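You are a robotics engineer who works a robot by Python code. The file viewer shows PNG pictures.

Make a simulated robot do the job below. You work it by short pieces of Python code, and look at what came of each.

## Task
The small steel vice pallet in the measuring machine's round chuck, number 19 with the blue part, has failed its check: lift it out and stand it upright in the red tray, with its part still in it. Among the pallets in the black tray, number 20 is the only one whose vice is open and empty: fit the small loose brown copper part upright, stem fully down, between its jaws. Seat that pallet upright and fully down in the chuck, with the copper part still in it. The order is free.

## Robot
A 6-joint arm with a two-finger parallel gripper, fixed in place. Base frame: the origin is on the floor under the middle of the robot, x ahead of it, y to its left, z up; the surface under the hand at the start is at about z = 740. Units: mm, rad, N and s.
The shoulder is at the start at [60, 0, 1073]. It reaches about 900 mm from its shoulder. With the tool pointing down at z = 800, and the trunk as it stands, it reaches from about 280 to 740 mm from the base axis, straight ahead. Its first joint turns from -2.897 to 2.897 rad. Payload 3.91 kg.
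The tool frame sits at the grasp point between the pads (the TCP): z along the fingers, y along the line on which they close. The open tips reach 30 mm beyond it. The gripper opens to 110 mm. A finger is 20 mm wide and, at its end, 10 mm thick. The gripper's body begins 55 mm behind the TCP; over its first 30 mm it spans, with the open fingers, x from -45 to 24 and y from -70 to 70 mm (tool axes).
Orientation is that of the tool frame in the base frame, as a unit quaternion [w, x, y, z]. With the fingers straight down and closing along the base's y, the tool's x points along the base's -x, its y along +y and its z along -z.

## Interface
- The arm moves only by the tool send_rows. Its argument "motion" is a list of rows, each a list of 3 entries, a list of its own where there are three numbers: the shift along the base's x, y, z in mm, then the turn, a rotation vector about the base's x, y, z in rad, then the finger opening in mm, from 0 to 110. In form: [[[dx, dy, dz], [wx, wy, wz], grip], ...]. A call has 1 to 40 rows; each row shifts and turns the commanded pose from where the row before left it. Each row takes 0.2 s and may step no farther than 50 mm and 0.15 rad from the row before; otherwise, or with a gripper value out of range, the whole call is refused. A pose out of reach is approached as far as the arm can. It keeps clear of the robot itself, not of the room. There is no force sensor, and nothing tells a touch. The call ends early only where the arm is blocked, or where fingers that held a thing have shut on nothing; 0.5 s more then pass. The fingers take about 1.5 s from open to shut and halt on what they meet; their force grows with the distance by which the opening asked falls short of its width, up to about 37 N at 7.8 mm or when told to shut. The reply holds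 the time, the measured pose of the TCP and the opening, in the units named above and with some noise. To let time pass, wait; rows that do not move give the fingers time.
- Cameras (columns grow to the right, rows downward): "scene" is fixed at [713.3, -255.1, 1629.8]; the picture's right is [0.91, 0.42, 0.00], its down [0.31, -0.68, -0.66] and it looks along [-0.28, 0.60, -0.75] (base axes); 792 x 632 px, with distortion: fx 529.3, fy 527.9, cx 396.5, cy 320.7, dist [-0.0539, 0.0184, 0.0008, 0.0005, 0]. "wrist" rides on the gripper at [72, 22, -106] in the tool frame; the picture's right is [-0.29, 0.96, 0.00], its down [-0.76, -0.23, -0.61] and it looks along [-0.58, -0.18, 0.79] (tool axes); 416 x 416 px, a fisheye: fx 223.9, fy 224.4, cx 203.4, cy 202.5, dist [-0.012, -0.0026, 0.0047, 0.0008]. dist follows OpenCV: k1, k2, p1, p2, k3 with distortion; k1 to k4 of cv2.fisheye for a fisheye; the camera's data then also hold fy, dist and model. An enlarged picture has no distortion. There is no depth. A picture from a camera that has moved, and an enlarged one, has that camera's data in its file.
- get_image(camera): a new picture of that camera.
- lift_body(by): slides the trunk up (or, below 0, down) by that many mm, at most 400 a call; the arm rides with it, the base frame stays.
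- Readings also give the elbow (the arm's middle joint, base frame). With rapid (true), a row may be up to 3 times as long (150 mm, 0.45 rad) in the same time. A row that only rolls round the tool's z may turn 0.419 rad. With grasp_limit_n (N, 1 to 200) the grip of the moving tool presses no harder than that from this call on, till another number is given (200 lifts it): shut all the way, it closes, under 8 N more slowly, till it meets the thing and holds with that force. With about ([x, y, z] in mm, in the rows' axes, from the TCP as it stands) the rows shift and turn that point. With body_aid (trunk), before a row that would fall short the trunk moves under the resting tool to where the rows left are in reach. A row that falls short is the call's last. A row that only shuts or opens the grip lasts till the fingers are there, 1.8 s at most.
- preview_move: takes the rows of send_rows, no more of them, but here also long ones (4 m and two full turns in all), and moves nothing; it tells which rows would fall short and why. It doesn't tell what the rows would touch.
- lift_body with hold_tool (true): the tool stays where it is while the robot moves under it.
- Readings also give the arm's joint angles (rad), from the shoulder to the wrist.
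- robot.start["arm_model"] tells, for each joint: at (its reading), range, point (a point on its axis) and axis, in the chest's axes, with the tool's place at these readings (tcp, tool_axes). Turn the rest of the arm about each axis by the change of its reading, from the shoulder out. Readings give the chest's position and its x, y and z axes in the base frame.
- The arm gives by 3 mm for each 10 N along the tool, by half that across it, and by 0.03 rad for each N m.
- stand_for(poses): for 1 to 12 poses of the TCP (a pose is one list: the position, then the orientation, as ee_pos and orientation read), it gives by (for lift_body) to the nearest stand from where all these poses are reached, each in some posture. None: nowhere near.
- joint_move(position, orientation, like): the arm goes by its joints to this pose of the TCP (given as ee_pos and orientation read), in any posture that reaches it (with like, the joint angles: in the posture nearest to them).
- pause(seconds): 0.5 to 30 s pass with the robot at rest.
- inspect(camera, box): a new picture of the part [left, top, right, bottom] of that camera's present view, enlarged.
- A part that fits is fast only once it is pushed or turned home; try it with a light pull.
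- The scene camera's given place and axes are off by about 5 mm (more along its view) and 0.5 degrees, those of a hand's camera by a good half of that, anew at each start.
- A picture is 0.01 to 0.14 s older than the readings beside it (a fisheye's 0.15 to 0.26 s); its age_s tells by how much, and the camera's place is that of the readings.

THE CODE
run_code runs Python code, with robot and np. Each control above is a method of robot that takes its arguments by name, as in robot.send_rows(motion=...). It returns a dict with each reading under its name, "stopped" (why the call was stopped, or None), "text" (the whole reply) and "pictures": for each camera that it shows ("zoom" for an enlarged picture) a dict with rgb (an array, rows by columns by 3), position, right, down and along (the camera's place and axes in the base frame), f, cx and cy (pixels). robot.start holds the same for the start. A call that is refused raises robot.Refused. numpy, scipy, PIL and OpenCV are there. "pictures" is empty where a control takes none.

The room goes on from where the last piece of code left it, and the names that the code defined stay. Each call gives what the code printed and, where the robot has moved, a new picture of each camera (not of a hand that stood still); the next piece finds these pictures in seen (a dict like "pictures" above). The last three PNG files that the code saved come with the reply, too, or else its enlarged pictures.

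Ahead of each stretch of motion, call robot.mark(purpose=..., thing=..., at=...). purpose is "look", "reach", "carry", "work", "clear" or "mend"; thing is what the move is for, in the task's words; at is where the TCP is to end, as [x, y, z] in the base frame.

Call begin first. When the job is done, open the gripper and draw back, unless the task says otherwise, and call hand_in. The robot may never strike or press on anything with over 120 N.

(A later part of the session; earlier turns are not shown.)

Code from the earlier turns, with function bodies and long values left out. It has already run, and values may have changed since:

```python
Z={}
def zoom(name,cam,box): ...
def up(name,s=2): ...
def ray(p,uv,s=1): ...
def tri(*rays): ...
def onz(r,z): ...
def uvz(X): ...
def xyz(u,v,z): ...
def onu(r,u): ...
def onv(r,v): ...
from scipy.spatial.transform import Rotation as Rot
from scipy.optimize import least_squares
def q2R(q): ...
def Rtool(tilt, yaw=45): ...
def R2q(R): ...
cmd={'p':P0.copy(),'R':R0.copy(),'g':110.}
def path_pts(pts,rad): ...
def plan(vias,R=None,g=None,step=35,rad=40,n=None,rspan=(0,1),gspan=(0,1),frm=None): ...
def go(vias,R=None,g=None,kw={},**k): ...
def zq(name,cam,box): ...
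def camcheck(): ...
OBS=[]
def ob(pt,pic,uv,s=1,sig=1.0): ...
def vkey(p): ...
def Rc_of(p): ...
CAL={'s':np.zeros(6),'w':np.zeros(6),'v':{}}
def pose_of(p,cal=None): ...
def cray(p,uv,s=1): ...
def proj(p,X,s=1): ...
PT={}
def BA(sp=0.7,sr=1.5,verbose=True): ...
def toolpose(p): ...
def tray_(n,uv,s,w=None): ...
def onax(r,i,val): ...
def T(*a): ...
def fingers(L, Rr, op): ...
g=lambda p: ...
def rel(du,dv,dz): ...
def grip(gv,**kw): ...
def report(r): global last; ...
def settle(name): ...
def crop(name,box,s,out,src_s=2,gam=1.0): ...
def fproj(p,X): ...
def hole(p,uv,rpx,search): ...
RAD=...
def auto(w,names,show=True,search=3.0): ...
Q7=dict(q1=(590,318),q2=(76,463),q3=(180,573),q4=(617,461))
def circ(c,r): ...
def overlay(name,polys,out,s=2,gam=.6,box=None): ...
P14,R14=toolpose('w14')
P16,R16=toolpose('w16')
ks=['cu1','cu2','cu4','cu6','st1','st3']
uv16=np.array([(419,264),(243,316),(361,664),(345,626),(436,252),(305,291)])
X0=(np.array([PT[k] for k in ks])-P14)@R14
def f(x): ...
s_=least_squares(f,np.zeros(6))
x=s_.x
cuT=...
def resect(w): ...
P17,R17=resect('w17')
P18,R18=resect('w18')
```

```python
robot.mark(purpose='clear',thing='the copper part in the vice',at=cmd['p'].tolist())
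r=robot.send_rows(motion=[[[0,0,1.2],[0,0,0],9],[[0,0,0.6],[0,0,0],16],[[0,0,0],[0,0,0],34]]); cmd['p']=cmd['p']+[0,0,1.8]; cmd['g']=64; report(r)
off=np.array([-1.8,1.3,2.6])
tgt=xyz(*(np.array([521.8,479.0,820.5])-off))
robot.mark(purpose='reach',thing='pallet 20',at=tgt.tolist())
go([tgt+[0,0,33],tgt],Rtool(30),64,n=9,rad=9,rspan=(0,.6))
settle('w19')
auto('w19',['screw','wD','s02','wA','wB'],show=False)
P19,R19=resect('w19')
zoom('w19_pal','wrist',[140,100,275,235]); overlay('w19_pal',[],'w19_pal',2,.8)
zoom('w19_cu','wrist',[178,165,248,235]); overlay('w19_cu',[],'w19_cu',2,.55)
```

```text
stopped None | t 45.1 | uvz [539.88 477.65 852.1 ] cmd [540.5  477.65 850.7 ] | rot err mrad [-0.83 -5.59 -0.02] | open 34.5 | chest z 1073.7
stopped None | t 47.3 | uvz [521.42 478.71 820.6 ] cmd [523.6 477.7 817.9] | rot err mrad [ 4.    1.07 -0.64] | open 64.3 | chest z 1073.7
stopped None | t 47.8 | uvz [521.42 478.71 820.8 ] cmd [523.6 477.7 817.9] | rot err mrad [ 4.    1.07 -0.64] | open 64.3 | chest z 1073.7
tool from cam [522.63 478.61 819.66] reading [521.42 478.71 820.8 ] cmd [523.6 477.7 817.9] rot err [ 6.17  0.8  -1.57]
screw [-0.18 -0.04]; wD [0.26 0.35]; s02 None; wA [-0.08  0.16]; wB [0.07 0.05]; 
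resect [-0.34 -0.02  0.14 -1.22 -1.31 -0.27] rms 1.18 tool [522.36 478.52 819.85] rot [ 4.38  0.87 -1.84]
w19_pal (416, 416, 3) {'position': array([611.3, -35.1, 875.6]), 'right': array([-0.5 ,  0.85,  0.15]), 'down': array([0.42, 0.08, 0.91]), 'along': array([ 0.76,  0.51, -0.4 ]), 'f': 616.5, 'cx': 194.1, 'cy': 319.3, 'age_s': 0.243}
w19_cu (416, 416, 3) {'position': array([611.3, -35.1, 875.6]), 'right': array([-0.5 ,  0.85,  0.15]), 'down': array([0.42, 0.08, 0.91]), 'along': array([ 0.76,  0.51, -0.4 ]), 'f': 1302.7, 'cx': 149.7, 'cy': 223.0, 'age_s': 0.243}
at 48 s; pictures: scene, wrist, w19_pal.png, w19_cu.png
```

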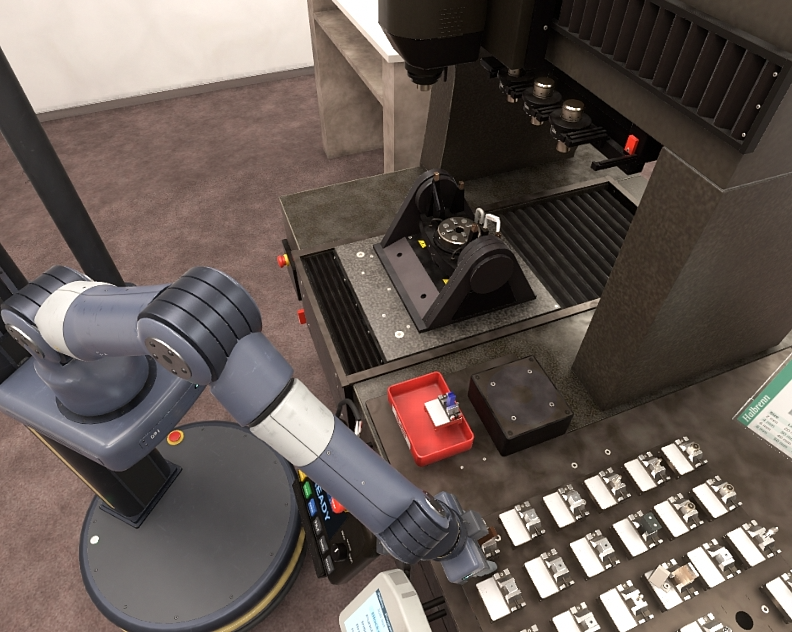

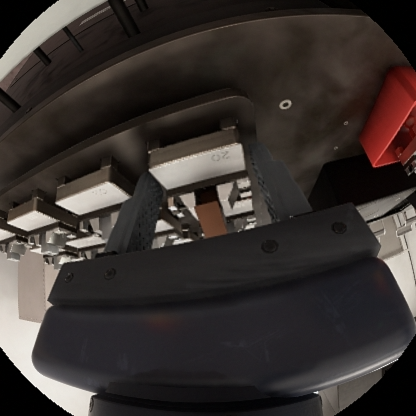

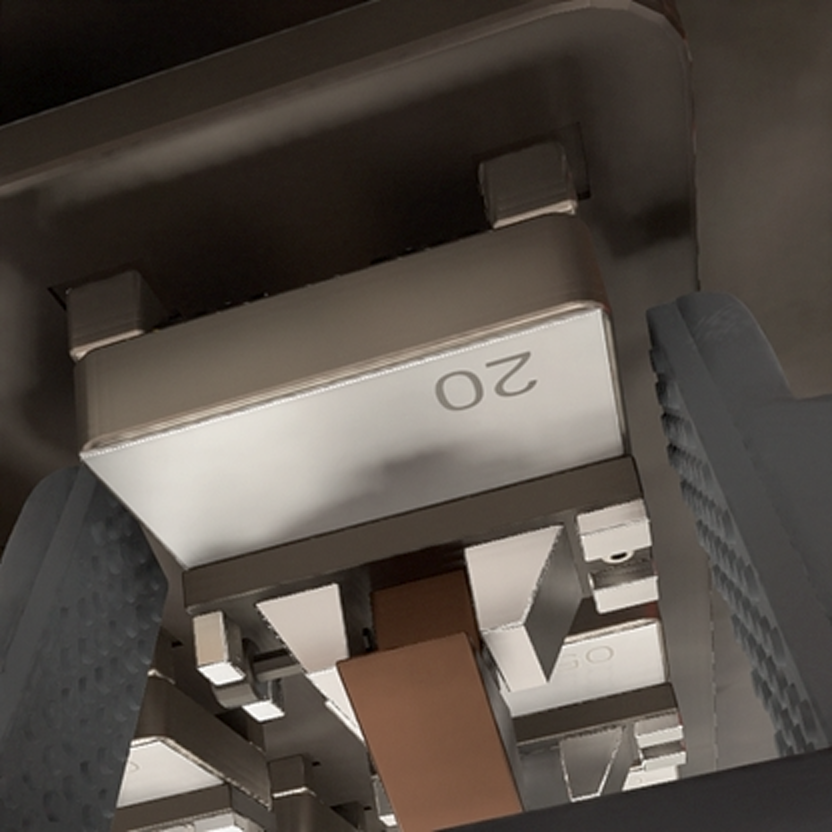

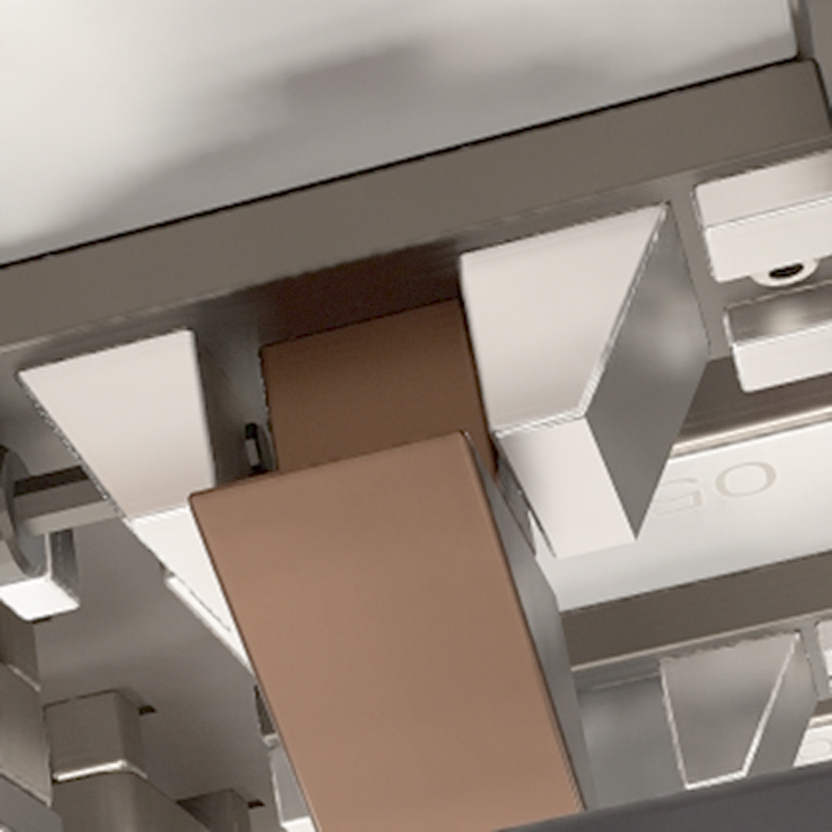

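```python
P7,R7=toolpose('w7')
zt=np.mean([PT[k][2] for k in Q7]); Qc=np.mean([PT[k] for k in Q7],0); CHC=(PT['chS2']+PT['chS3'])/2
# pallet model from the picture of pallet 19 (seated, gripped): feature -> (pixel, height over the plate top)
F7=dict(q1=((590,318),0),q2=((76,463),0),q3=((180,573),0),q4=((617,461),0),jf=((458,555),5.7),jo=((556,531),5.7),jt=((473,640),16),jr=((541,689),16),fl=((62,299),-20.3),fr=((549,147),-20.3))
XM=np.array([onz(cray('w7_pal',uv,2),zt+h) for uv,h in F7.values()])
cen7=XM[:4].mean(0)+(CHC-Qc)*[1,1,0]; XM=XM-cen7
print(uvz(XM)); print('19: tcp rel. centre',uvz(P7-cen7))
def palfit(pic,uvs,guess):
    uvs=np.array(uvs,float)
    def f(x): return np.r_[(proj(pic,XM@Rot.from_rotvec(x[3:]/1000).as_matrix().T+x[:3],2)-uvs).ravel()/2,x[3:5]/5]
    s=least_squares(f,np.r_[guess,0,0,0]); print('pallet',uvz(s.x[:3]),'rot',uvz(s.x[3:]),'rms',np.sqrt((s.fun**2).mean())); return s.x
x=palfit('w19_pal',[(601,308),(81,455),(186,569),(624,455),(464,548),(562,524),(480,633),(546,683),(66,292),(562,139)],xyz(531.5,479,805.5))
print('20: tcp rel. centre',uvz(P19-x[:3]))
for uv in [(459,296),(262,348)]: print('stem foot',uvz(onz(cray('w19_cu',uv,2),x[2]+5.7)))
for uv in [(465,432),(191,495)]: print('head edge',uvz(onz(cray('w19_cu',uv,2),x[2]+5.7+11.8)))
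```

```text
[[-26.2  -25.85   0.  ]
 [-25.93  25.65   0.  ]
 [  0.86  26.08   0.  ]
 [  1.02 -26.19   0.  ]
 [  2.69  -6.57   5.7 ]
 [  2.82 -17.88   5.7 ]
 [  3.38  -6.33  16.  ]
 [ 23.95 -11.21  16.  ]
 [-26.13  26.09 -20.3 ]
 [-26.64 -26.21 -20.3 ]]
19: tcp rel. centre [-10.28  -1.69  14.49]
pallet [531.97 479.28 805.13] rot [ -2.04  -1.52 -11.68] rms 0.6096890661428478
20: tcp rel. centre [-9.61 -0.76 14.72]
stem foot [539.39 473.74 810.83]
stem foot [539.69 485.2  810.83]
head edge [530.52 473.77 822.63]
head edge [530.09 488.14 822.63]
at 48 s; pictures: none, as the robot has not moved
```

```python
go([rel(0,-0.9,0)],g=59,n=2)
grip(0)
settle('w20')
zoom('w20_pal','wrist',[140,100,275,235]); overlay('w20_pal',[],'w20_pal',2,.8)
assert 52<last['opening']<55
robot.mark(purpose='carry',thing='pallet 20 with the copper part, to the chuck',at=xyz(771,-125,923).tolist())
go([rel(0,0,14)],n=6)
settle('w21')
zoom('w21_pal','wrist',[140,100,275,235]); overlay('w21_pal',[],'w21_pal',2,.6)
auto('w21',['wD','s02','wA','wB'],show=False)
P21,R21=resect('w21')
```

```text
stopped None | t 48.4 | uvz [521.14 478.71 820.9 ] cmd [523.6 476.8 817.9] | rot err mrad [ 3.92 -1.05 -4.49] | open 58.7 | chest z 1073.7
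stopped None | t 49.3 | uvz [521.35 478.07 821.1 ] cmd [523.6 476.8 817.9] | rot err mrad [-1.09 -3.12 -0.09] | open 54.0 | chest z 1073.7
stopped None | t 49.8 | uvz [521.35 478.07 821.1 ] cmd [523.6 476.8 817.9] | rot err mrad [-1.09 -3.12 -0.09] | open 54.0 | chest z 1073.7
tool from cam [521.04 478.41 820.36] reading [521.35 478.07 821.1 ] cmd [523.6 476.8 817.9] rot err [ 2.23 -4.29 -2.81]
w20_pal (416, 416, 3) {'position': array([610. , -35.6, 876.8]), 'right': array([-0.5 ,  0.86,  0.14]), 'down': array([0.42, 0.09, 0.9 ]), 'along': array([ 0.76,  0.51, -0.4 ]), 'f': 616.5, 'cx': 194.1, 'cy': 319.3, 'age_s': 0.227}
stopped None | t 51.3 | uvz [522.98 478.   834.9 ] cmd [523.6 476.8 831.9] | rot err mrad [-2.98 -8.65 -1.39] | open 54.0 | chest z 1073.7
stopped None | t 51.8 | uvz [522.91 477.93 834.6 ] cmd [523.6 476.8 831.9] | rot err mrad [-2.98 -8.65 -1.39] | open 54.0 | chest z 1073.7
tool from cam [521.91 478.17 834.06] reading [522.91 477.93 834.6 ] cmd [523.6 476.8 831.9] rot err [-0.47 -8.33 -1.21]
w21_pal (416, 416, 3) {'position': array([610.6, -34.7, 890.9]), 'right': array([-0.5 ,  0.86,  0.14]), 'down': array([0.42, 0.09, 0.9 ]), 'along': array([ 0.76,  0.51, -0.4 ]), 'f': 616.5, 'cx': 194.1, 'cy': 319.3, 'age_s': 0.224}
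wD [ 0.49 -0.49]; s02 None; wA [ 0.61 -0.77]; wB [ 0.64 -0.78]; 
resect [ 0.34 -0.3   0.25  0.7  -0.18 -1.18] rms 0.37 tool [521.95 478.74 834.37] rot [-0.09 -7.71 -2.4 ]
at 52 s; pictures: scene, wrist, w20_pal.png, w21_pal.png
```

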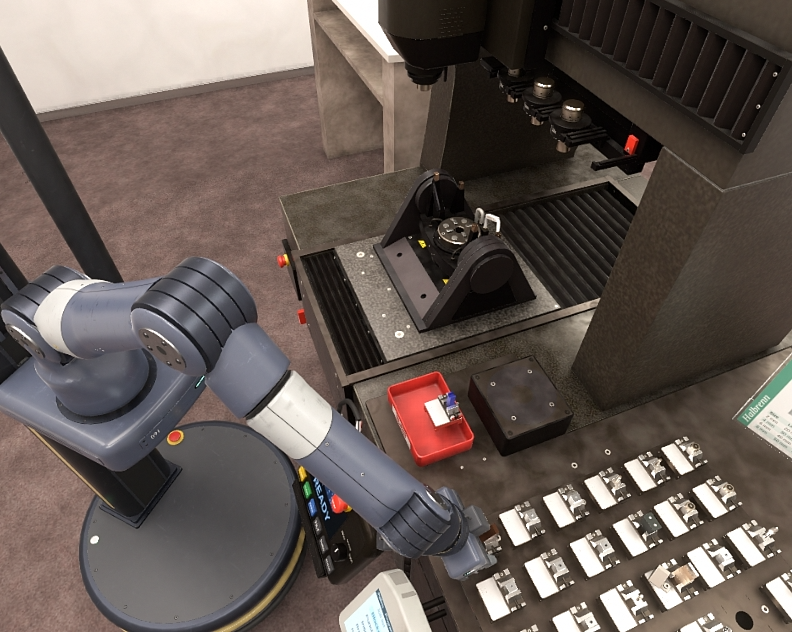

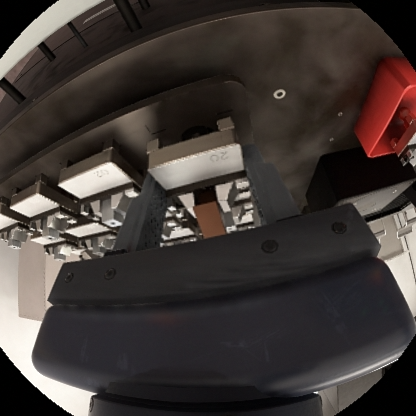

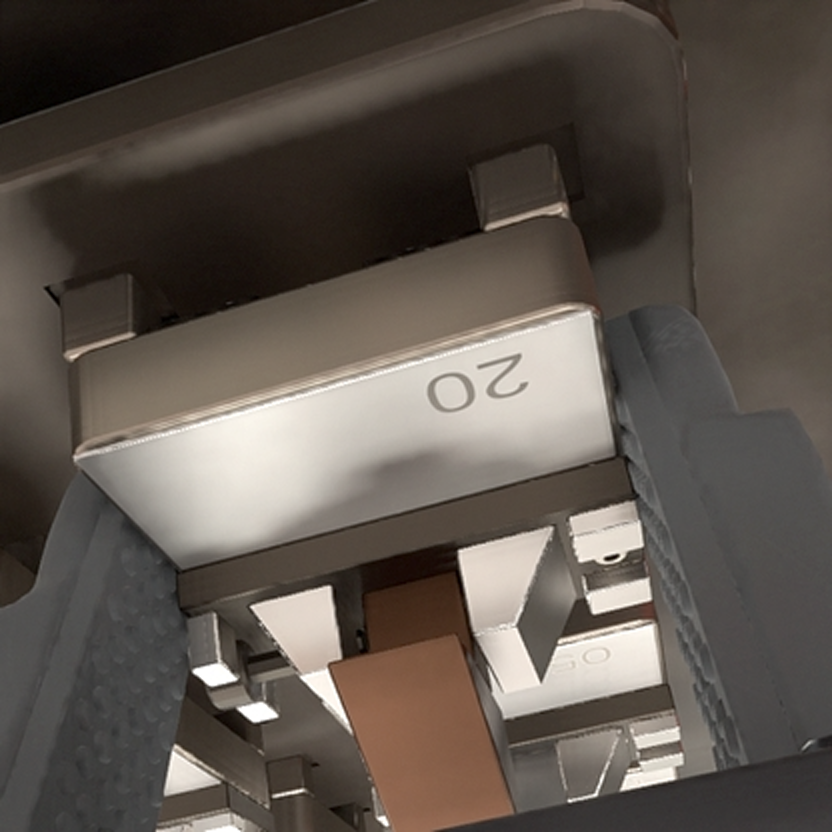

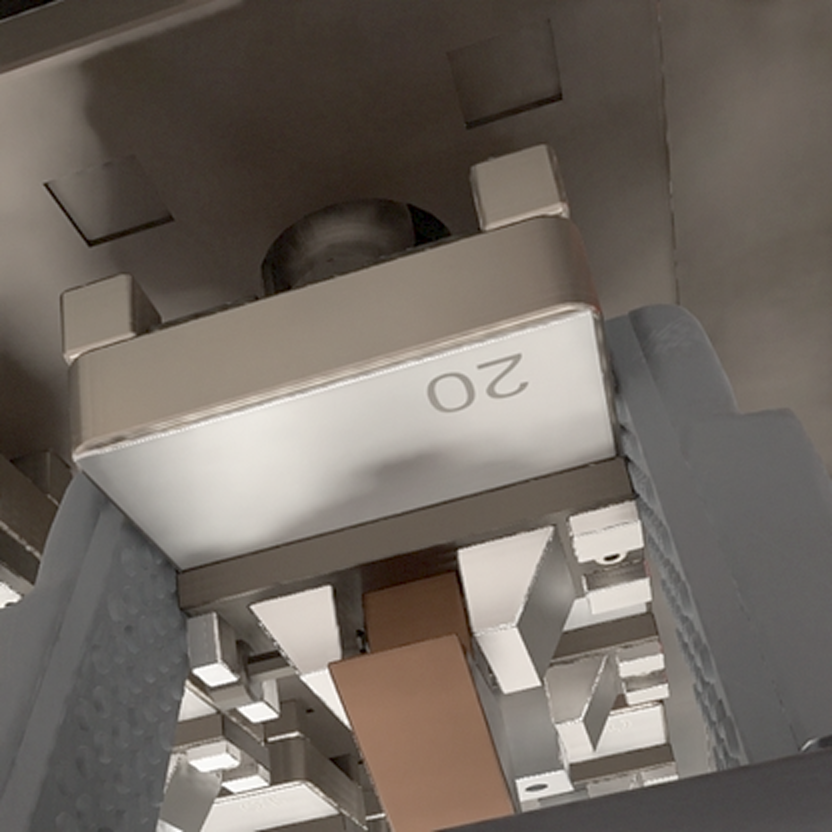

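```python
rows1=[[xyz(-0.3,-0.8,2).tolist(),[0,0,0],0]]+[[[0,0,d],[0,0,0],0] for d in (3,3.5,4,4.5)]
c1=dict(cmd); c1['p']=cmd['p']+np.sum([r_[0] for r_ in rows1],0)
P=path_pts([c1['p'],c1['p']+[0,0,42],xyz(560,200,958),xyz(650,-125,968),xyz(772.3,-125.25,968),xyz(772.3,-125.25,954)],[30,60,60,10])
L=np.r_[0,np.cumsum(np.linalg.norm(np.diff(P,axis=0),axis=1))]
st=np.r_[7,11,16,21,26,30,[33]*14,31,29,27,25,23,21,18,15,12,9,6,4,2]; st=st*L[-1]/st.sum()
X=np.array([np.interp(np.r_[0,np.cumsum(st)],L,P[:,k]) for k in range(3)]).T
rows=rows1+[[d.tolist(),[0,0,0],0] for d in np.diff(X,axis=0)]
print(len(rows),st.max(),robot.preview_move(motion=rows)['text'])
r=robot.send_rows(motion=rows); cmd['p']=X[-1].copy(); report(r)
settle('w22')
zoom('w22_pal','wrist',[140,100,275,235]); up('w22_pal')
auto('w22',['chS1','chS2','chS3','chSide','f1','f2','f3','postLhole','postRhole'],show=False)
P22,R22=resect('w22')
zoom('s22','scene',[432,198,492,252])
```

```text
38 32.10168523837448 every row is in reach
stopped None | t 59.9 | uvz [ 771.24 -124.8   955.8 ] cmd [ 772.3  -125.25  954.  ] | rot err mrad [ 2.96 -1.45 -0.92] | open 54.0 | chest z 1073.5
stopped None | t 60.4 | uvz [ 771.24 -124.8   956.  ] cmd [ 772.3  -125.25  954.  ] | rot err mrad [ 2.96 -1.45 -0.92] | open 54.0 | chest z 1073.5
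tool from cam [ 770.25 -124.59  954.66] reading [ 771.24 -124.8   956.  ] cmd [ 772.3  -125.25  954.  ] rot err [ 3.84  2.09 -1.93]
w22_pal (416, 416, 3) {'position': array([ 359.7,  566.6, 1010.4]), 'right': array([-0.5 ,  0.85,  0.15]), 'down': array([0.41, 0.08, 0.91]), 'along': array([ 0.76,  0.51, -0.4 ]), 'f': 616.5, 'cx': 194.1, 'cy': 319.3, 'age_s': 0.238}
chS1 [-0.16 -0.79]; chS2 [ 0.06 -0.67]; chS3 [-0.08 -0.76]; chSide [-0.2  -0.91]; f1 [-0.08 -0.88]; f2 [-0.1  -0.95]; f3 [-0.15 -0.93]; postLhole [-0.07 -0.88]; postRhole [-0.15 -0.94]; 
resect [ 0.26  0.28  0.76 -0.45 -0.25 -0.49] rms 0.71 tool [ 770.61 -124.52  955.41] rot [ 3.35  1.95 -2.43]
s22 (632, 792, 3) {'position': array([ 713.3, -255.1, 1629.8]), 'right': array([0.91, 0.42, 0.  ]), 'down': array([ 0.31, -0.68, -0.66]), 'along': array([-0.28,  0.6 , -0.75]), 'f': 6123.0, 'cx': -364.6, 'cy': 1430.4, 'age_s': 0.047}
at 60 s; pictures: scene, wrist, w22_pal.png, s22.png
```

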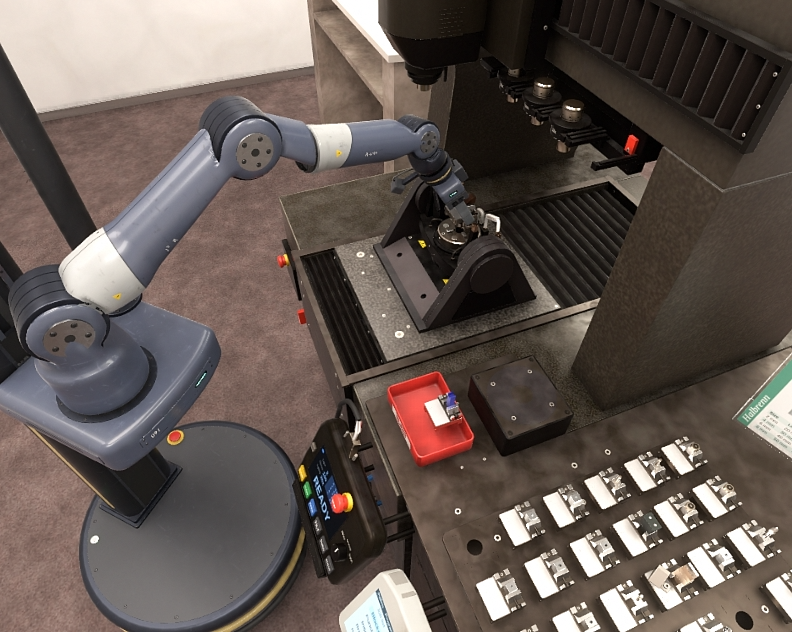

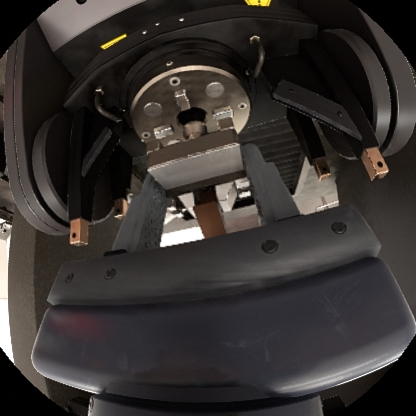

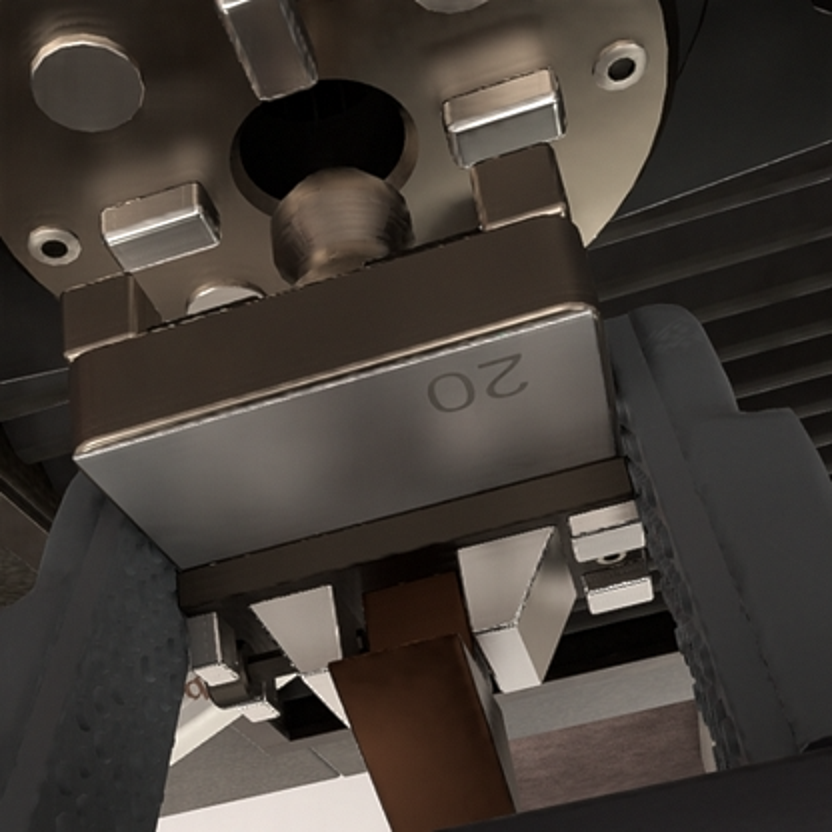

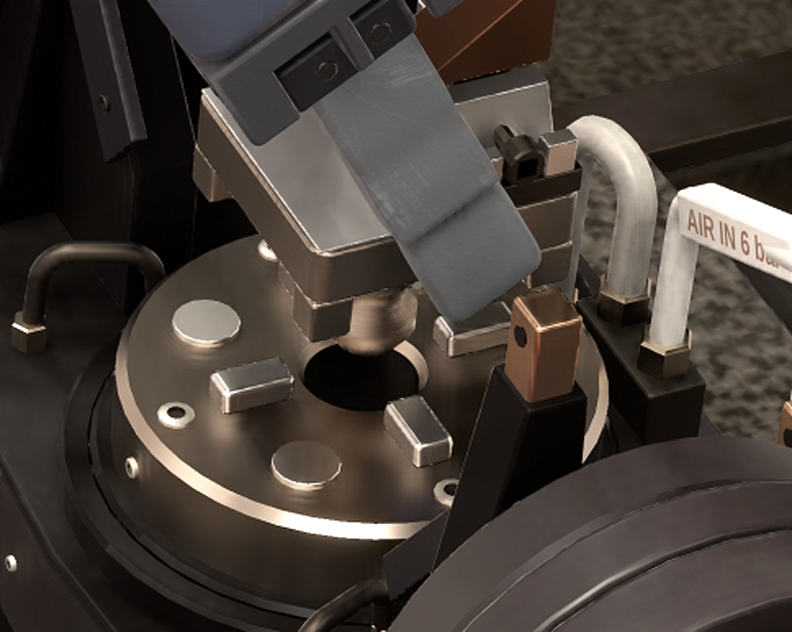

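```python
UV20=[(592,311),(75,458),(179,570),(616,456),(457,547),(554,526),(472,634),(541,686),(63,293),(549,143)]
print('chuck centre',uvz(CHC),'plate top',zt)
x22=palfit('w22_pal',UV20,xyz(780,-123.5,941))
print('pallet 19 at first:'); x3=palfit('w3_pal',[(646,400),(95,557),(196,683),(671,558),(499,662),(603,637),(515,755),(584,810),(77,380),(602,223)],xyz(780,-123.5,909))
print('delta',uvz(x3[:3]-x22[:3]),uvz(x3[3:]-x22[3:]))
```

```text
chuck centre [ 779.89 -122.58  888.25] plate top 909.608340936223
pallet [ 780.76 -122.85  940.36] rot [-2.07  1.06 -9.77] rms 0.5630668160387234
pallet 19 at first:
pallet [ 780.65 -122.34  909.28] rot [-0.68  0.71 -7.78] rms 0.6515047731148
delta [ -0.11   0.51 -31.08] [ 1.38 -0.34  1.99]
at 60 s; pictures: none, as the robot has not moved
```

```python
go([rel(-0.3,0.4,-3),rel(-0.3,0.4,-27)],n=9,rad=2)
settle('w23')
zoom('w23_pal','wrist',[140,100,275,235]); up('w23_pal')
auto('w23',['chS1','chS3','chSide','f1','f2','f3','postLhole'],show=False)
P23,R23=resect('w23')
x23=palfit('w23_pal',UV20,xyz(780,-123.5,913)); print('delta',uvz(x3[:3]-x23[:3]),uvz(x3[3:]-x23[3:]))
zoom('s23','scene',[432,198,492,252])
```

```text
stopped None | t 62.4 | uvz [ 771.17 -125.87  928.6 ] cmd [ 772.   -124.85  927.  ] | rot err mrad [ 2.96 -1.45 -0.92] | open 54.0 | chest z 1073.5
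stopped None | t 62.9 | uvz [ 771.1  -125.94  928.9 ] cmd [ 772.   -124.85  927.  ] | rot err mrad [ 2.96 -1.45 -0.92] | open 54.0 | chest z 1073.5
tool from cam [ 769.71 -125.94  927.88] reading [ 771.1  -125.94  928.9 ] cmd [ 772.   -124.85  927.  ] rot err [ 2.91 -1.44 -1.38]
w23_pal (416, 416, 3) {'position': array([358.5, 567.3, 984. ]), 'right': array([-0.5 ,  0.85,  0.15]), 'down': array([0.42, 0.09, 0.91]), 'along': array([ 0.76,  0.51, -0.4 ]), 'f': 616.5, 'cx': 194.1, 'cy': 319.3, 'age_s': 0.231}
chS1 [ 0.38 -1.53]; chS3 [ 0.55 -1.62]; chSide [ 0.32 -1.74]; f1 [ 0.33 -2.09]; f2 [ 0.21 -2.13]; f3 [ 0.16 -2.06]; postLhole [ 1.02 -1.28]; 
resect [ 1.15 -0.06  0.69  1.42 -1.56  0.29] rms 0.42 tool [ 770.6  -125.11  928.82] rot [ 2.81  0.67 -1.09]
pallet [ 780.74 -123.45  913.75] rot [-2.38  0.52 -8.16] rms 0.5637470086763878
delta [-0.09  1.11 -4.47] [1.69 0.19 0.38]
s23 (632, 792, 3) {'position': array([ 713.3, -255.1, 1629.8]), 'right': array([0.91, 0.42, 0.  ]), 'down': array([ 0.31, -0.68, -0.66]), 'along': array([-0.28,  0.6 , -0.75]), 'f': 6123.0, 'cx': -364.6, 'cy': 1430.4, 'age_s': 0.039}
at 63 s; pictures: scene, wrist, w23_pal.png, s23.png
```

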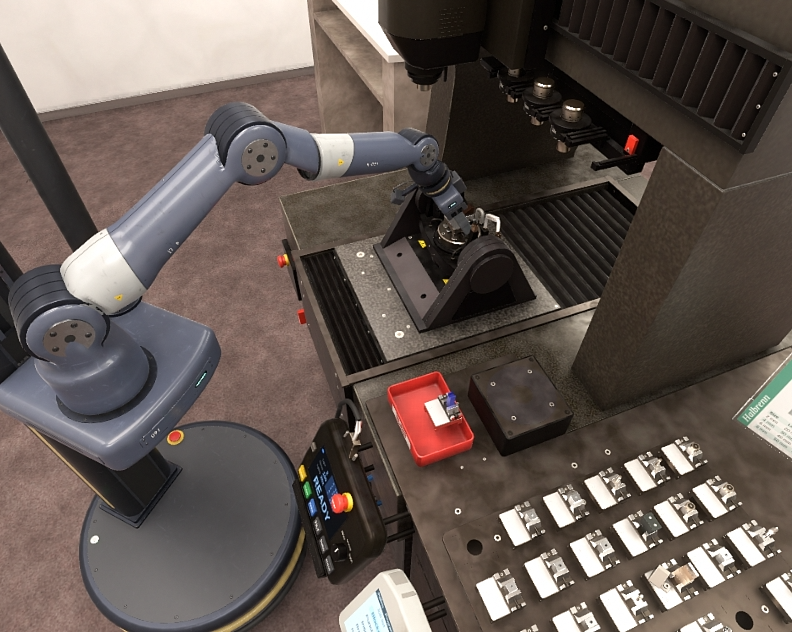

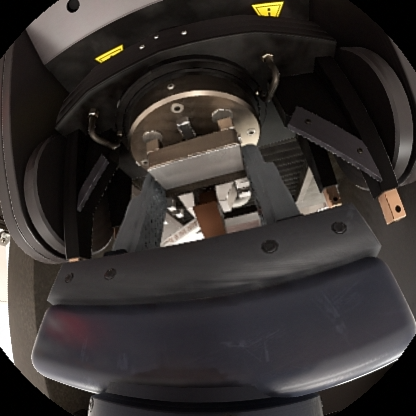

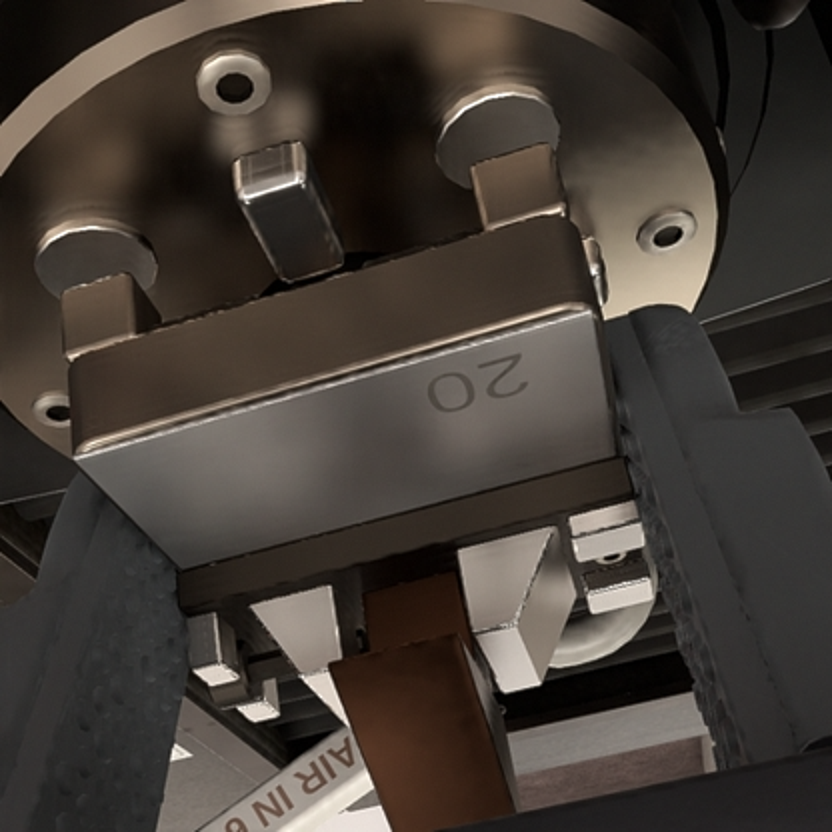

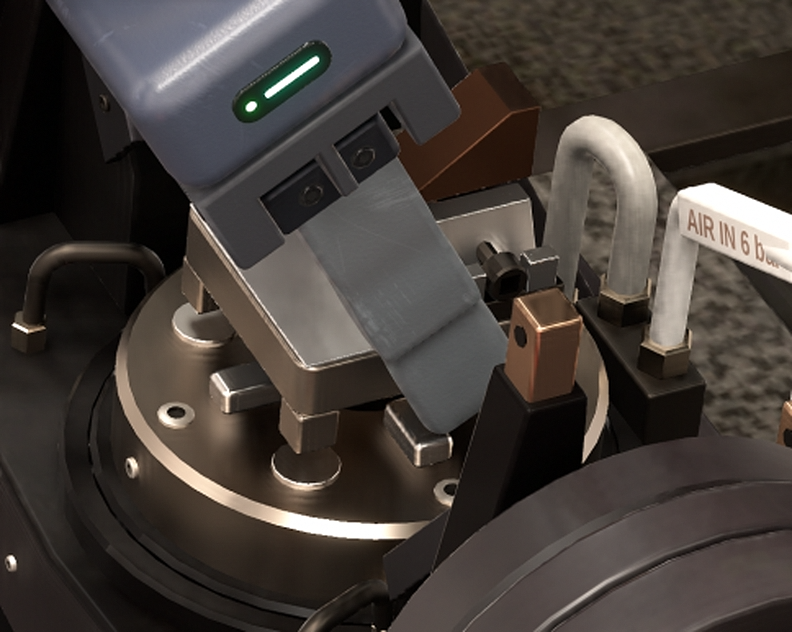

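```python
robot.mark(purpose='work',thing='pallet 20, pressed home in the chuck',at=xyz(771,-124.5,924).tolist())
go([rel(-0.1,1.3,-1.5),rel(-0.1,1.3,-7.5)],n=6,rad=1)
settle('w24')
zoom('w24_pal','wrist',[140,100,275,235]); up('w24_pal')
auto('w24',['chS1','chS3','chSide','f1','f2','f3','postLhole'],show=False)
P24,R24=resect('w24')
x24=palfit('w24_pal',UV20,xyz(780,-123.5,909)); print('delta',uvz(x3[:3]-x24[:3]),uvz(x3[3:]-x24[3:]))
zoom('s24','scene',[432,198,492,252])
```

```text
stopped None | t 64.3 | uvz [ 771.59 -123.89  924.4 ] cmd [ 771.9  -123.55  919.5 ] | rot err mrad [ 2.7   0.53 -2.9 ] | open 54.0 | chest z 1073.7
stopped None | t 64.8 | uvz [ 771.59 -123.89  924.4 ] cmd [ 771.9  -123.55  919.5 ] | rot err mrad [ 2.7   0.53 -2.9 ] | open 54.0 | chest z 1073.6
tool from cam [ 770.34 -123.74  924.72] reading [ 771.59 -123.89  924.4 ] cmd [ 771.9  -123.55  919.5 ] rot err [ 6.48 -0.42 -1.38]
w24_pal (416, 416, 3) {'position': array([360.6, 566. , 980.8]), 'right': array([-0.5 ,  0.85,  0.15]), 'down': array([0.42, 0.08, 0.91]), 'along': array([ 0.76,  0.51, -0.4 ]), 'f': 616.5, 'cx': 194.1, 'cy': 319.3, 'age_s': 0.237}
chS1 [ 0.45 -0.04]; chS3 [ 0.67 -0.07]; chSide [ 0.38 -0.27]; f1 [ 0.43 -0.54]; f2 [ 0.34 -0.54]; f3 [ 0.29 -0.49]; postLhole [1.22 0.3 ]; 
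resect [ 0.6  -0.12 -0.57  0.24 -1.05  0.12] rms 0.4 tool [ 770.73 -123.21  924.27] rot [ 5.9   0.5  -1.26]
pallet [ 780.88 -121.58  909.19] rot [-1.02  0.61 -9.89] rms 0.5462173119960565
delta [-0.23 -0.76  0.09] [0.33 0.1  2.12]
s24 (632, 792, 3) {'position': array([ 713.3, -255.1, 1629.8]), 'right': array([0.91, 0.42, 0.  ]), 'down': array([ 0.31, -0.68, -0.66]), 'along': array([-0.28,  0.6 , -0.75]), 'f': 6123.0, 'cx': -364.6, 'cy': 1430.4, 'age_s': 0.046}
at 65 s; pictures: scene, wrist, w24_pal.png, s24.png
```

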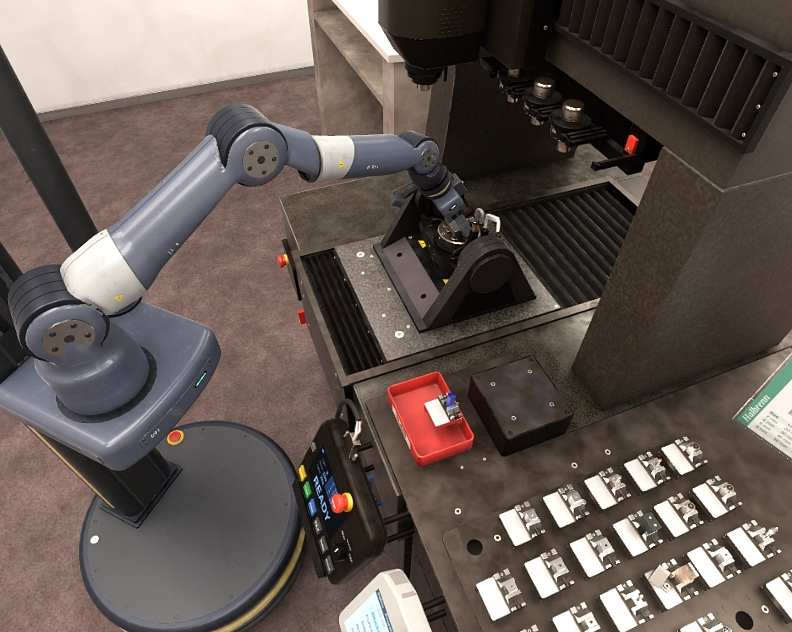

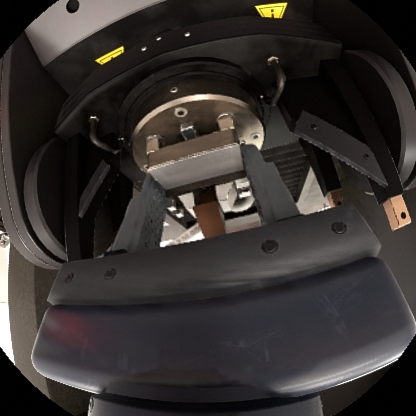

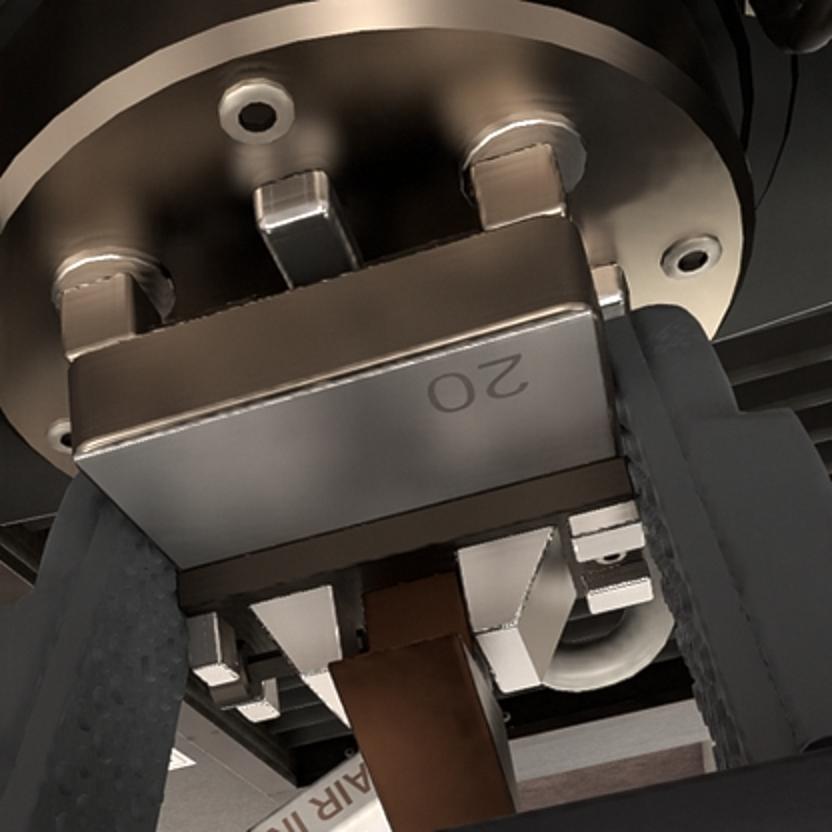

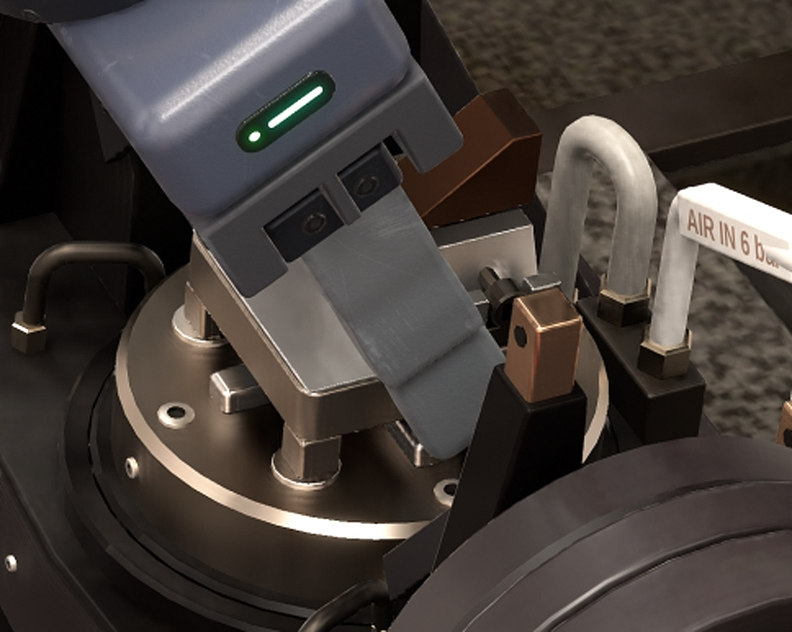

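```python
go([rel(0,0,5.5)],n=4)
settle('w25')
zoom('w25_pal','wrist',[140,100,275,235]); up('w25_pal')
auto('w25',['chS1','chS3','chSide','f1','f2','f3','postLhole'],show=False)
P25,R25=resect('w25')
x25=palfit('w25_pal',UV20,xyz(780,-123.5,909)); print('delta',uvz(x3[:3]-x25[:3]),uvz(x3[3:]-x25[3:]))
```

```text
stopped None | t 65.9 | uvz [ 772.66 -123.11  926.4 ] cmd [ 771.9  -123.55  925.  ] | rot err mrad [ 2.96 -1.45 -0.92] | open 54.0 | chest z 1073.5
stopped None | t 66.4 | uvz [ 772.87 -123.18  926.7 ] cmd [ 771.9  -123.55  925.  ] | rot err mrad [ 2.22  0.34 -1.11] | open 54.0 | chest z 1073.5
tool from cam [ 769.9  -124.77  927.05] reading [ 772.87 -123.18  926.7 ] cmd [ 771.9  -123.55  925.  ] rot err [ 2.92  0.03 -2.95]
w25_pal (416, 416, 3) {'position': array([359.3, 566.7, 983. ]), 'right': array([-0.5 ,  0.86,  0.15]), 'down': array([0.41, 0.09, 0.91]), 'along': array([ 0.76,  0.51, -0.4 ]), 'f': 616.5, 'cx': 194.1, 'cy': 319.3, 'age_s': 0.226}
chS1 [ 0.9  -0.89]; chS3 [ 1.22 -0.78]; chSide [ 0.86 -1.13]; f1 [ 0.93 -1.6 ]; f2 [ 0.75 -1.63]; f3 [ 0.62 -1.57]; postLhole [ 2.17 -0.32]; 
resect [ 1.46 -0.33 -0.27  0.37 -1.18  0.79] rms 0.32 tool [ 770.78 -123.56  926.91] rot [ 2.34  1.13 -2.16]
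pallet [ 780.91 -121.88  911.85] rot [-2.56  0.68 -8.99] rms 0.5683098862999378
delta [-0.27 -0.46 -2.58] [1.87 0.04 1.22]
at 66 s; pictures: scene, wrist, w25_pal.png
```

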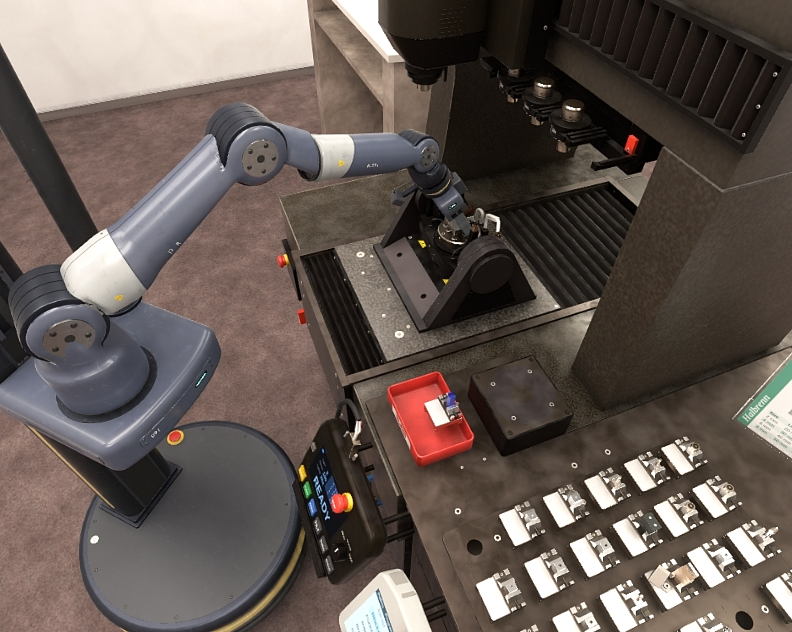

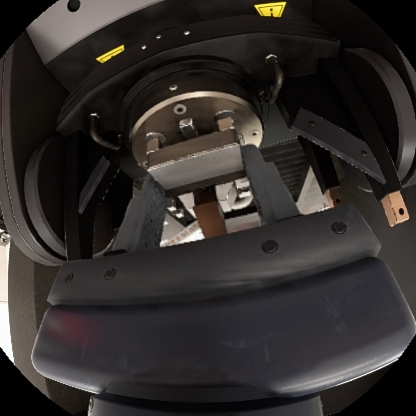

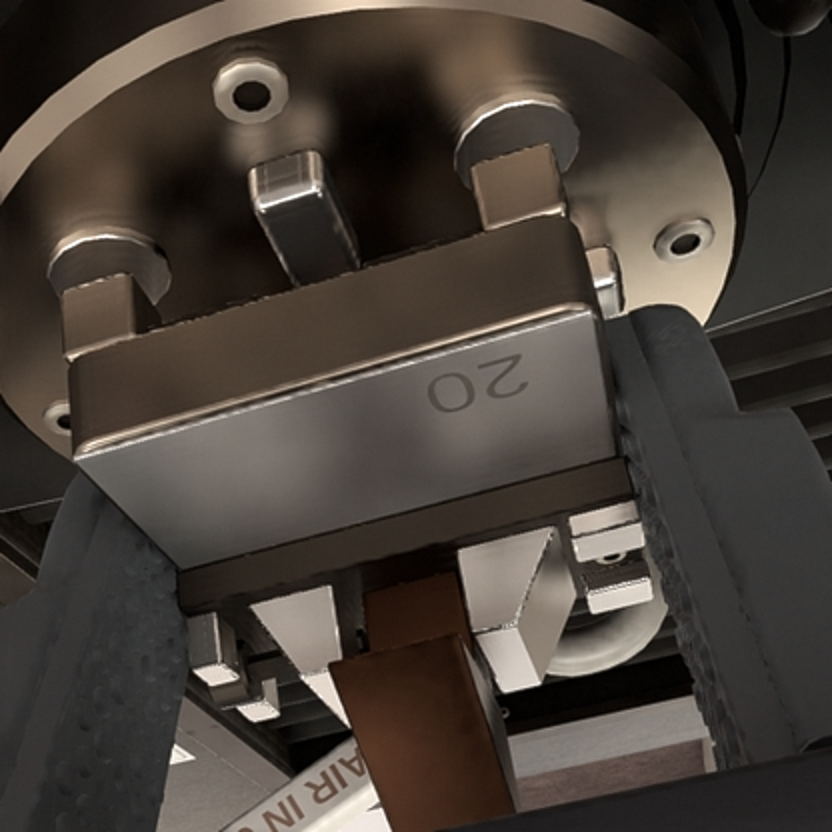

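```python
go([rel(-0.4,-0.7,-1),rel(-0.4,-0.7,-9.5)],n=7,rad=.7)
settle('w26')
zoom('w26_pal','wrist',[140,100,275,235]); up('w26_pal')
auto('w26',['chS1','chS3','chSide','f1','f2','f3','postLhole'],show=False)
P26,R26=resect('w26')
x26=palfit('w26_pal',UV20,xyz(780,-123.5,909)); print('delta',uvz(x3[:3]-x26[:3]),uvz(x3[3:]-x26[3:]))
zoom('s26','scene',[432,198,492,252])
```

```text
stopped None | t 67.9 | uvz [ 770.32 -125.44  923.7 ] cmd [ 771.5  -124.25  915.5 ] | rot err mrad [4.11 5.86 0.19] | open 54.0 | chest z 1074.0
stopped None | t 68.4 | uvz [ 770.32 -125.44  923.7 ] cmd [ 771.5  -124.25  915.5 ] | rot err mrad [4.11 5.86 0.19] | open 54.0 | chest z 1073.9
tool from cam [ 769.03 -123.88  924.79] reading [ 770.32 -125.44  923.7 ] cmd [ 771.5  -124.25  915.5 ] rot err [ 4.63  4.28 -1.71]
w26_pal (416, 416, 3) {'position': array([359.3, 565.1, 980.3]), 'right': array([-0.5 ,  0.85,  0.15]), 'down': array([0.41, 0.08, 0.91]), 'along': array([ 0.76,  0.51, -0.39]), 'f': 616.5, 'cx': 194.1, 'cy': 319.3, 'age_s': 0.25}
chS1 [-0.65 -0.19]; chS3 [-0.19 -0.11]; chSide [-0.68 -0.42]; f1 [-0.67 -1.01]; f2 [-0.91 -1.02]; f3 [-0.99 -0.9 ]; postLhole [0.88 0.34]; 
resect [ 0.56  0.9  -0.8   1.33 -0.76  0.55] rms 0.37 tool [ 770.16 -124.21  924.16] rot [ 5.03  5.75 -1.16]
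pallet [ 780.35 -122.57  909.14] rot [-1.12  2.66 -9.34] rms 0.5769901248943816
delta [0.29 0.23 0.14] [ 0.43 -1.95  1.57]
s26 (632, 792, 3) {'position': array([ 713.3, -255.1, 1629.8]), 'right': array([0.91, 0.42, 0.  ]), 'down': array([ 0.31, -0.68, -0.66]), 'along': array([-0.28,  0.6 , -0.75]), 'f': 6123.0, 'cx': -364.6, 'cy': 1430.4, 'age_s': 0.026}
at 68 s; pictures: scene, wrist, w26_pal.png, s26.png
```

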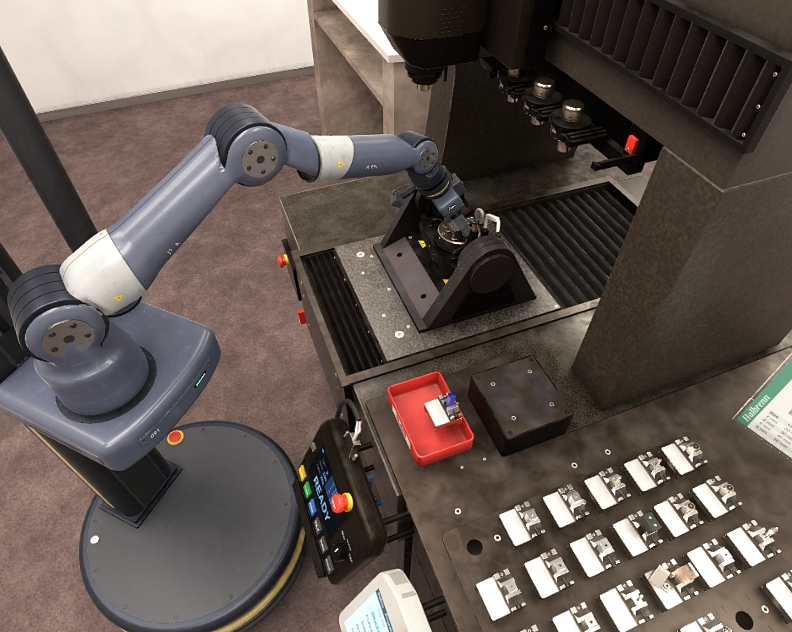

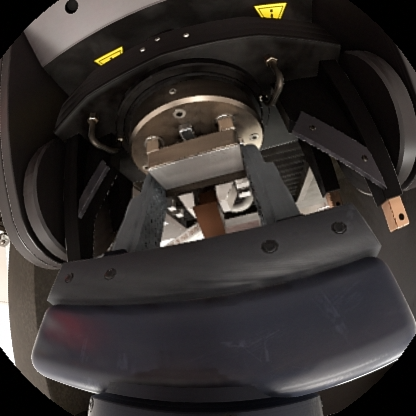

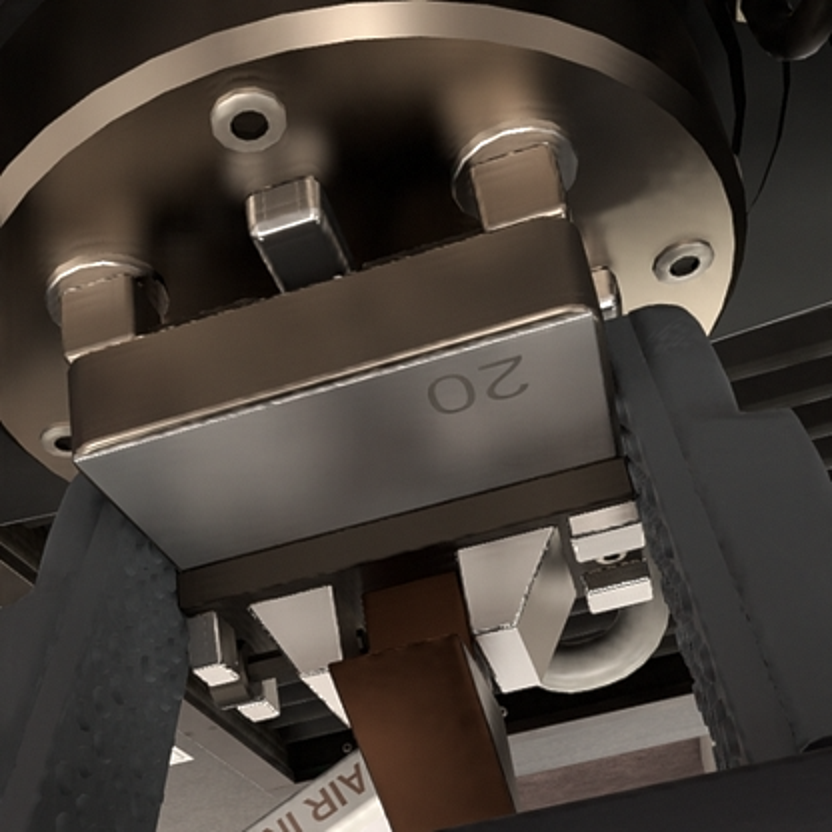

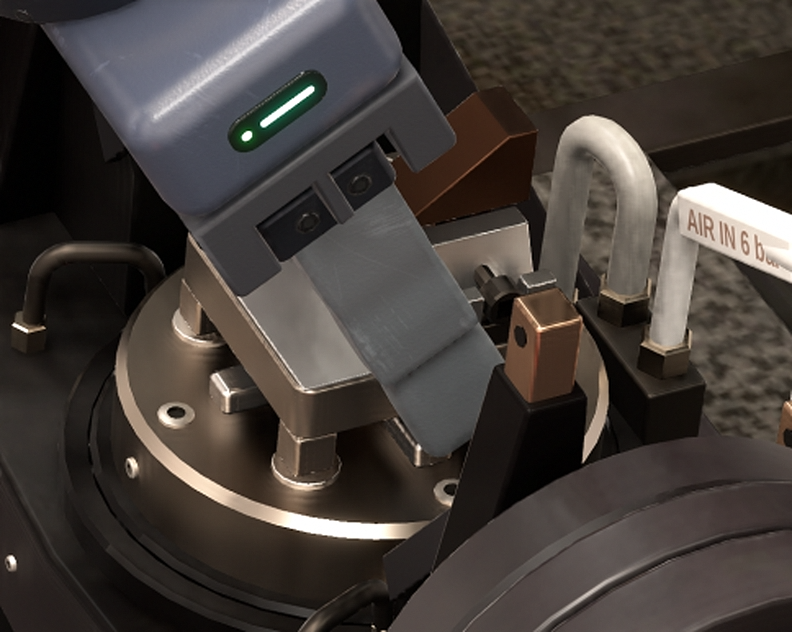

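```python
go([rel(0.3,0.2,9.0)],n=5)
settle('w27')
zoom('w27_pal','wrist',[140,100,275,235]); up('w27_pal')
auto('w27',['chS1','chS3','chSide','f1','f2','f3','postLhole'],show=False)
P27,R27=resect('w27')
x27=palfit('w27_pal',UV20,xyz(780,-123.5,909)); print('delta',uvz(x3[:3]-x27[:3]),uvz(x3[3:]-x27[3:]))
```

```text
stopped None | t 69.7 | uvz [ 771.45 -124.31  924.8 ] cmd [ 771.8  -124.05  924.5 ] | rot err mrad [ 1.17 -2.19 -1.39] | open 54.0 | chest z 1073.0
stopped None | t 70.2 | uvz [ 771.31 -123.46  925.4 ] cmd [ 771.8  -124.05  924.5 ] | rot err mrad [ 0.91 -0.21 -3.38] | open 54.0 | chest z 1073.1
tool from cam [ 770.54 -123.46  926.61] reading [ 771.31 -123.46  925.4 ] cmd [ 771.8  -124.05  924.5 ] rot err [ 2.56  0.47 -3.7 ]
w27_pal (416, 416, 3) {'position': array([360.6, 566.3, 982.5]), 'right': array([-0.5 ,  0.86,  0.15]), 'down': array([0.41, 0.09, 0.91]), 'along': array([ 0.76,  0.51, -0.4 ]), 'f': 616.5, 'cx': 194.1, 'cy': 319.3, 'age_s': 0.24}
chS1 [-0.14  0.77]; chS3 [-0.17  0.83]; chSide [-0.14  0.69]; f1 [-0.1   0.67]; f2 [-0.09  0.65]; f3 [-0.14  0.57]; postLhole [-0.29  0.82]; 
resect [-0.33 -0.02 -0.71  0.01 -0.5   1.33] rms 0.32 tool [ 770.35 -123.82  925.94] rot [ 2.21  0.83 -2.37]
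pallet [ 780.48 -122.13  910.88] rot [-2.63  0.55 -9.14] rms 0.56883115684785
delta [ 0.16 -0.21 -1.6 ] [1.95 0.16 1.36]
at 70 s; pictures: scene, wrist, w27_pal.png
```

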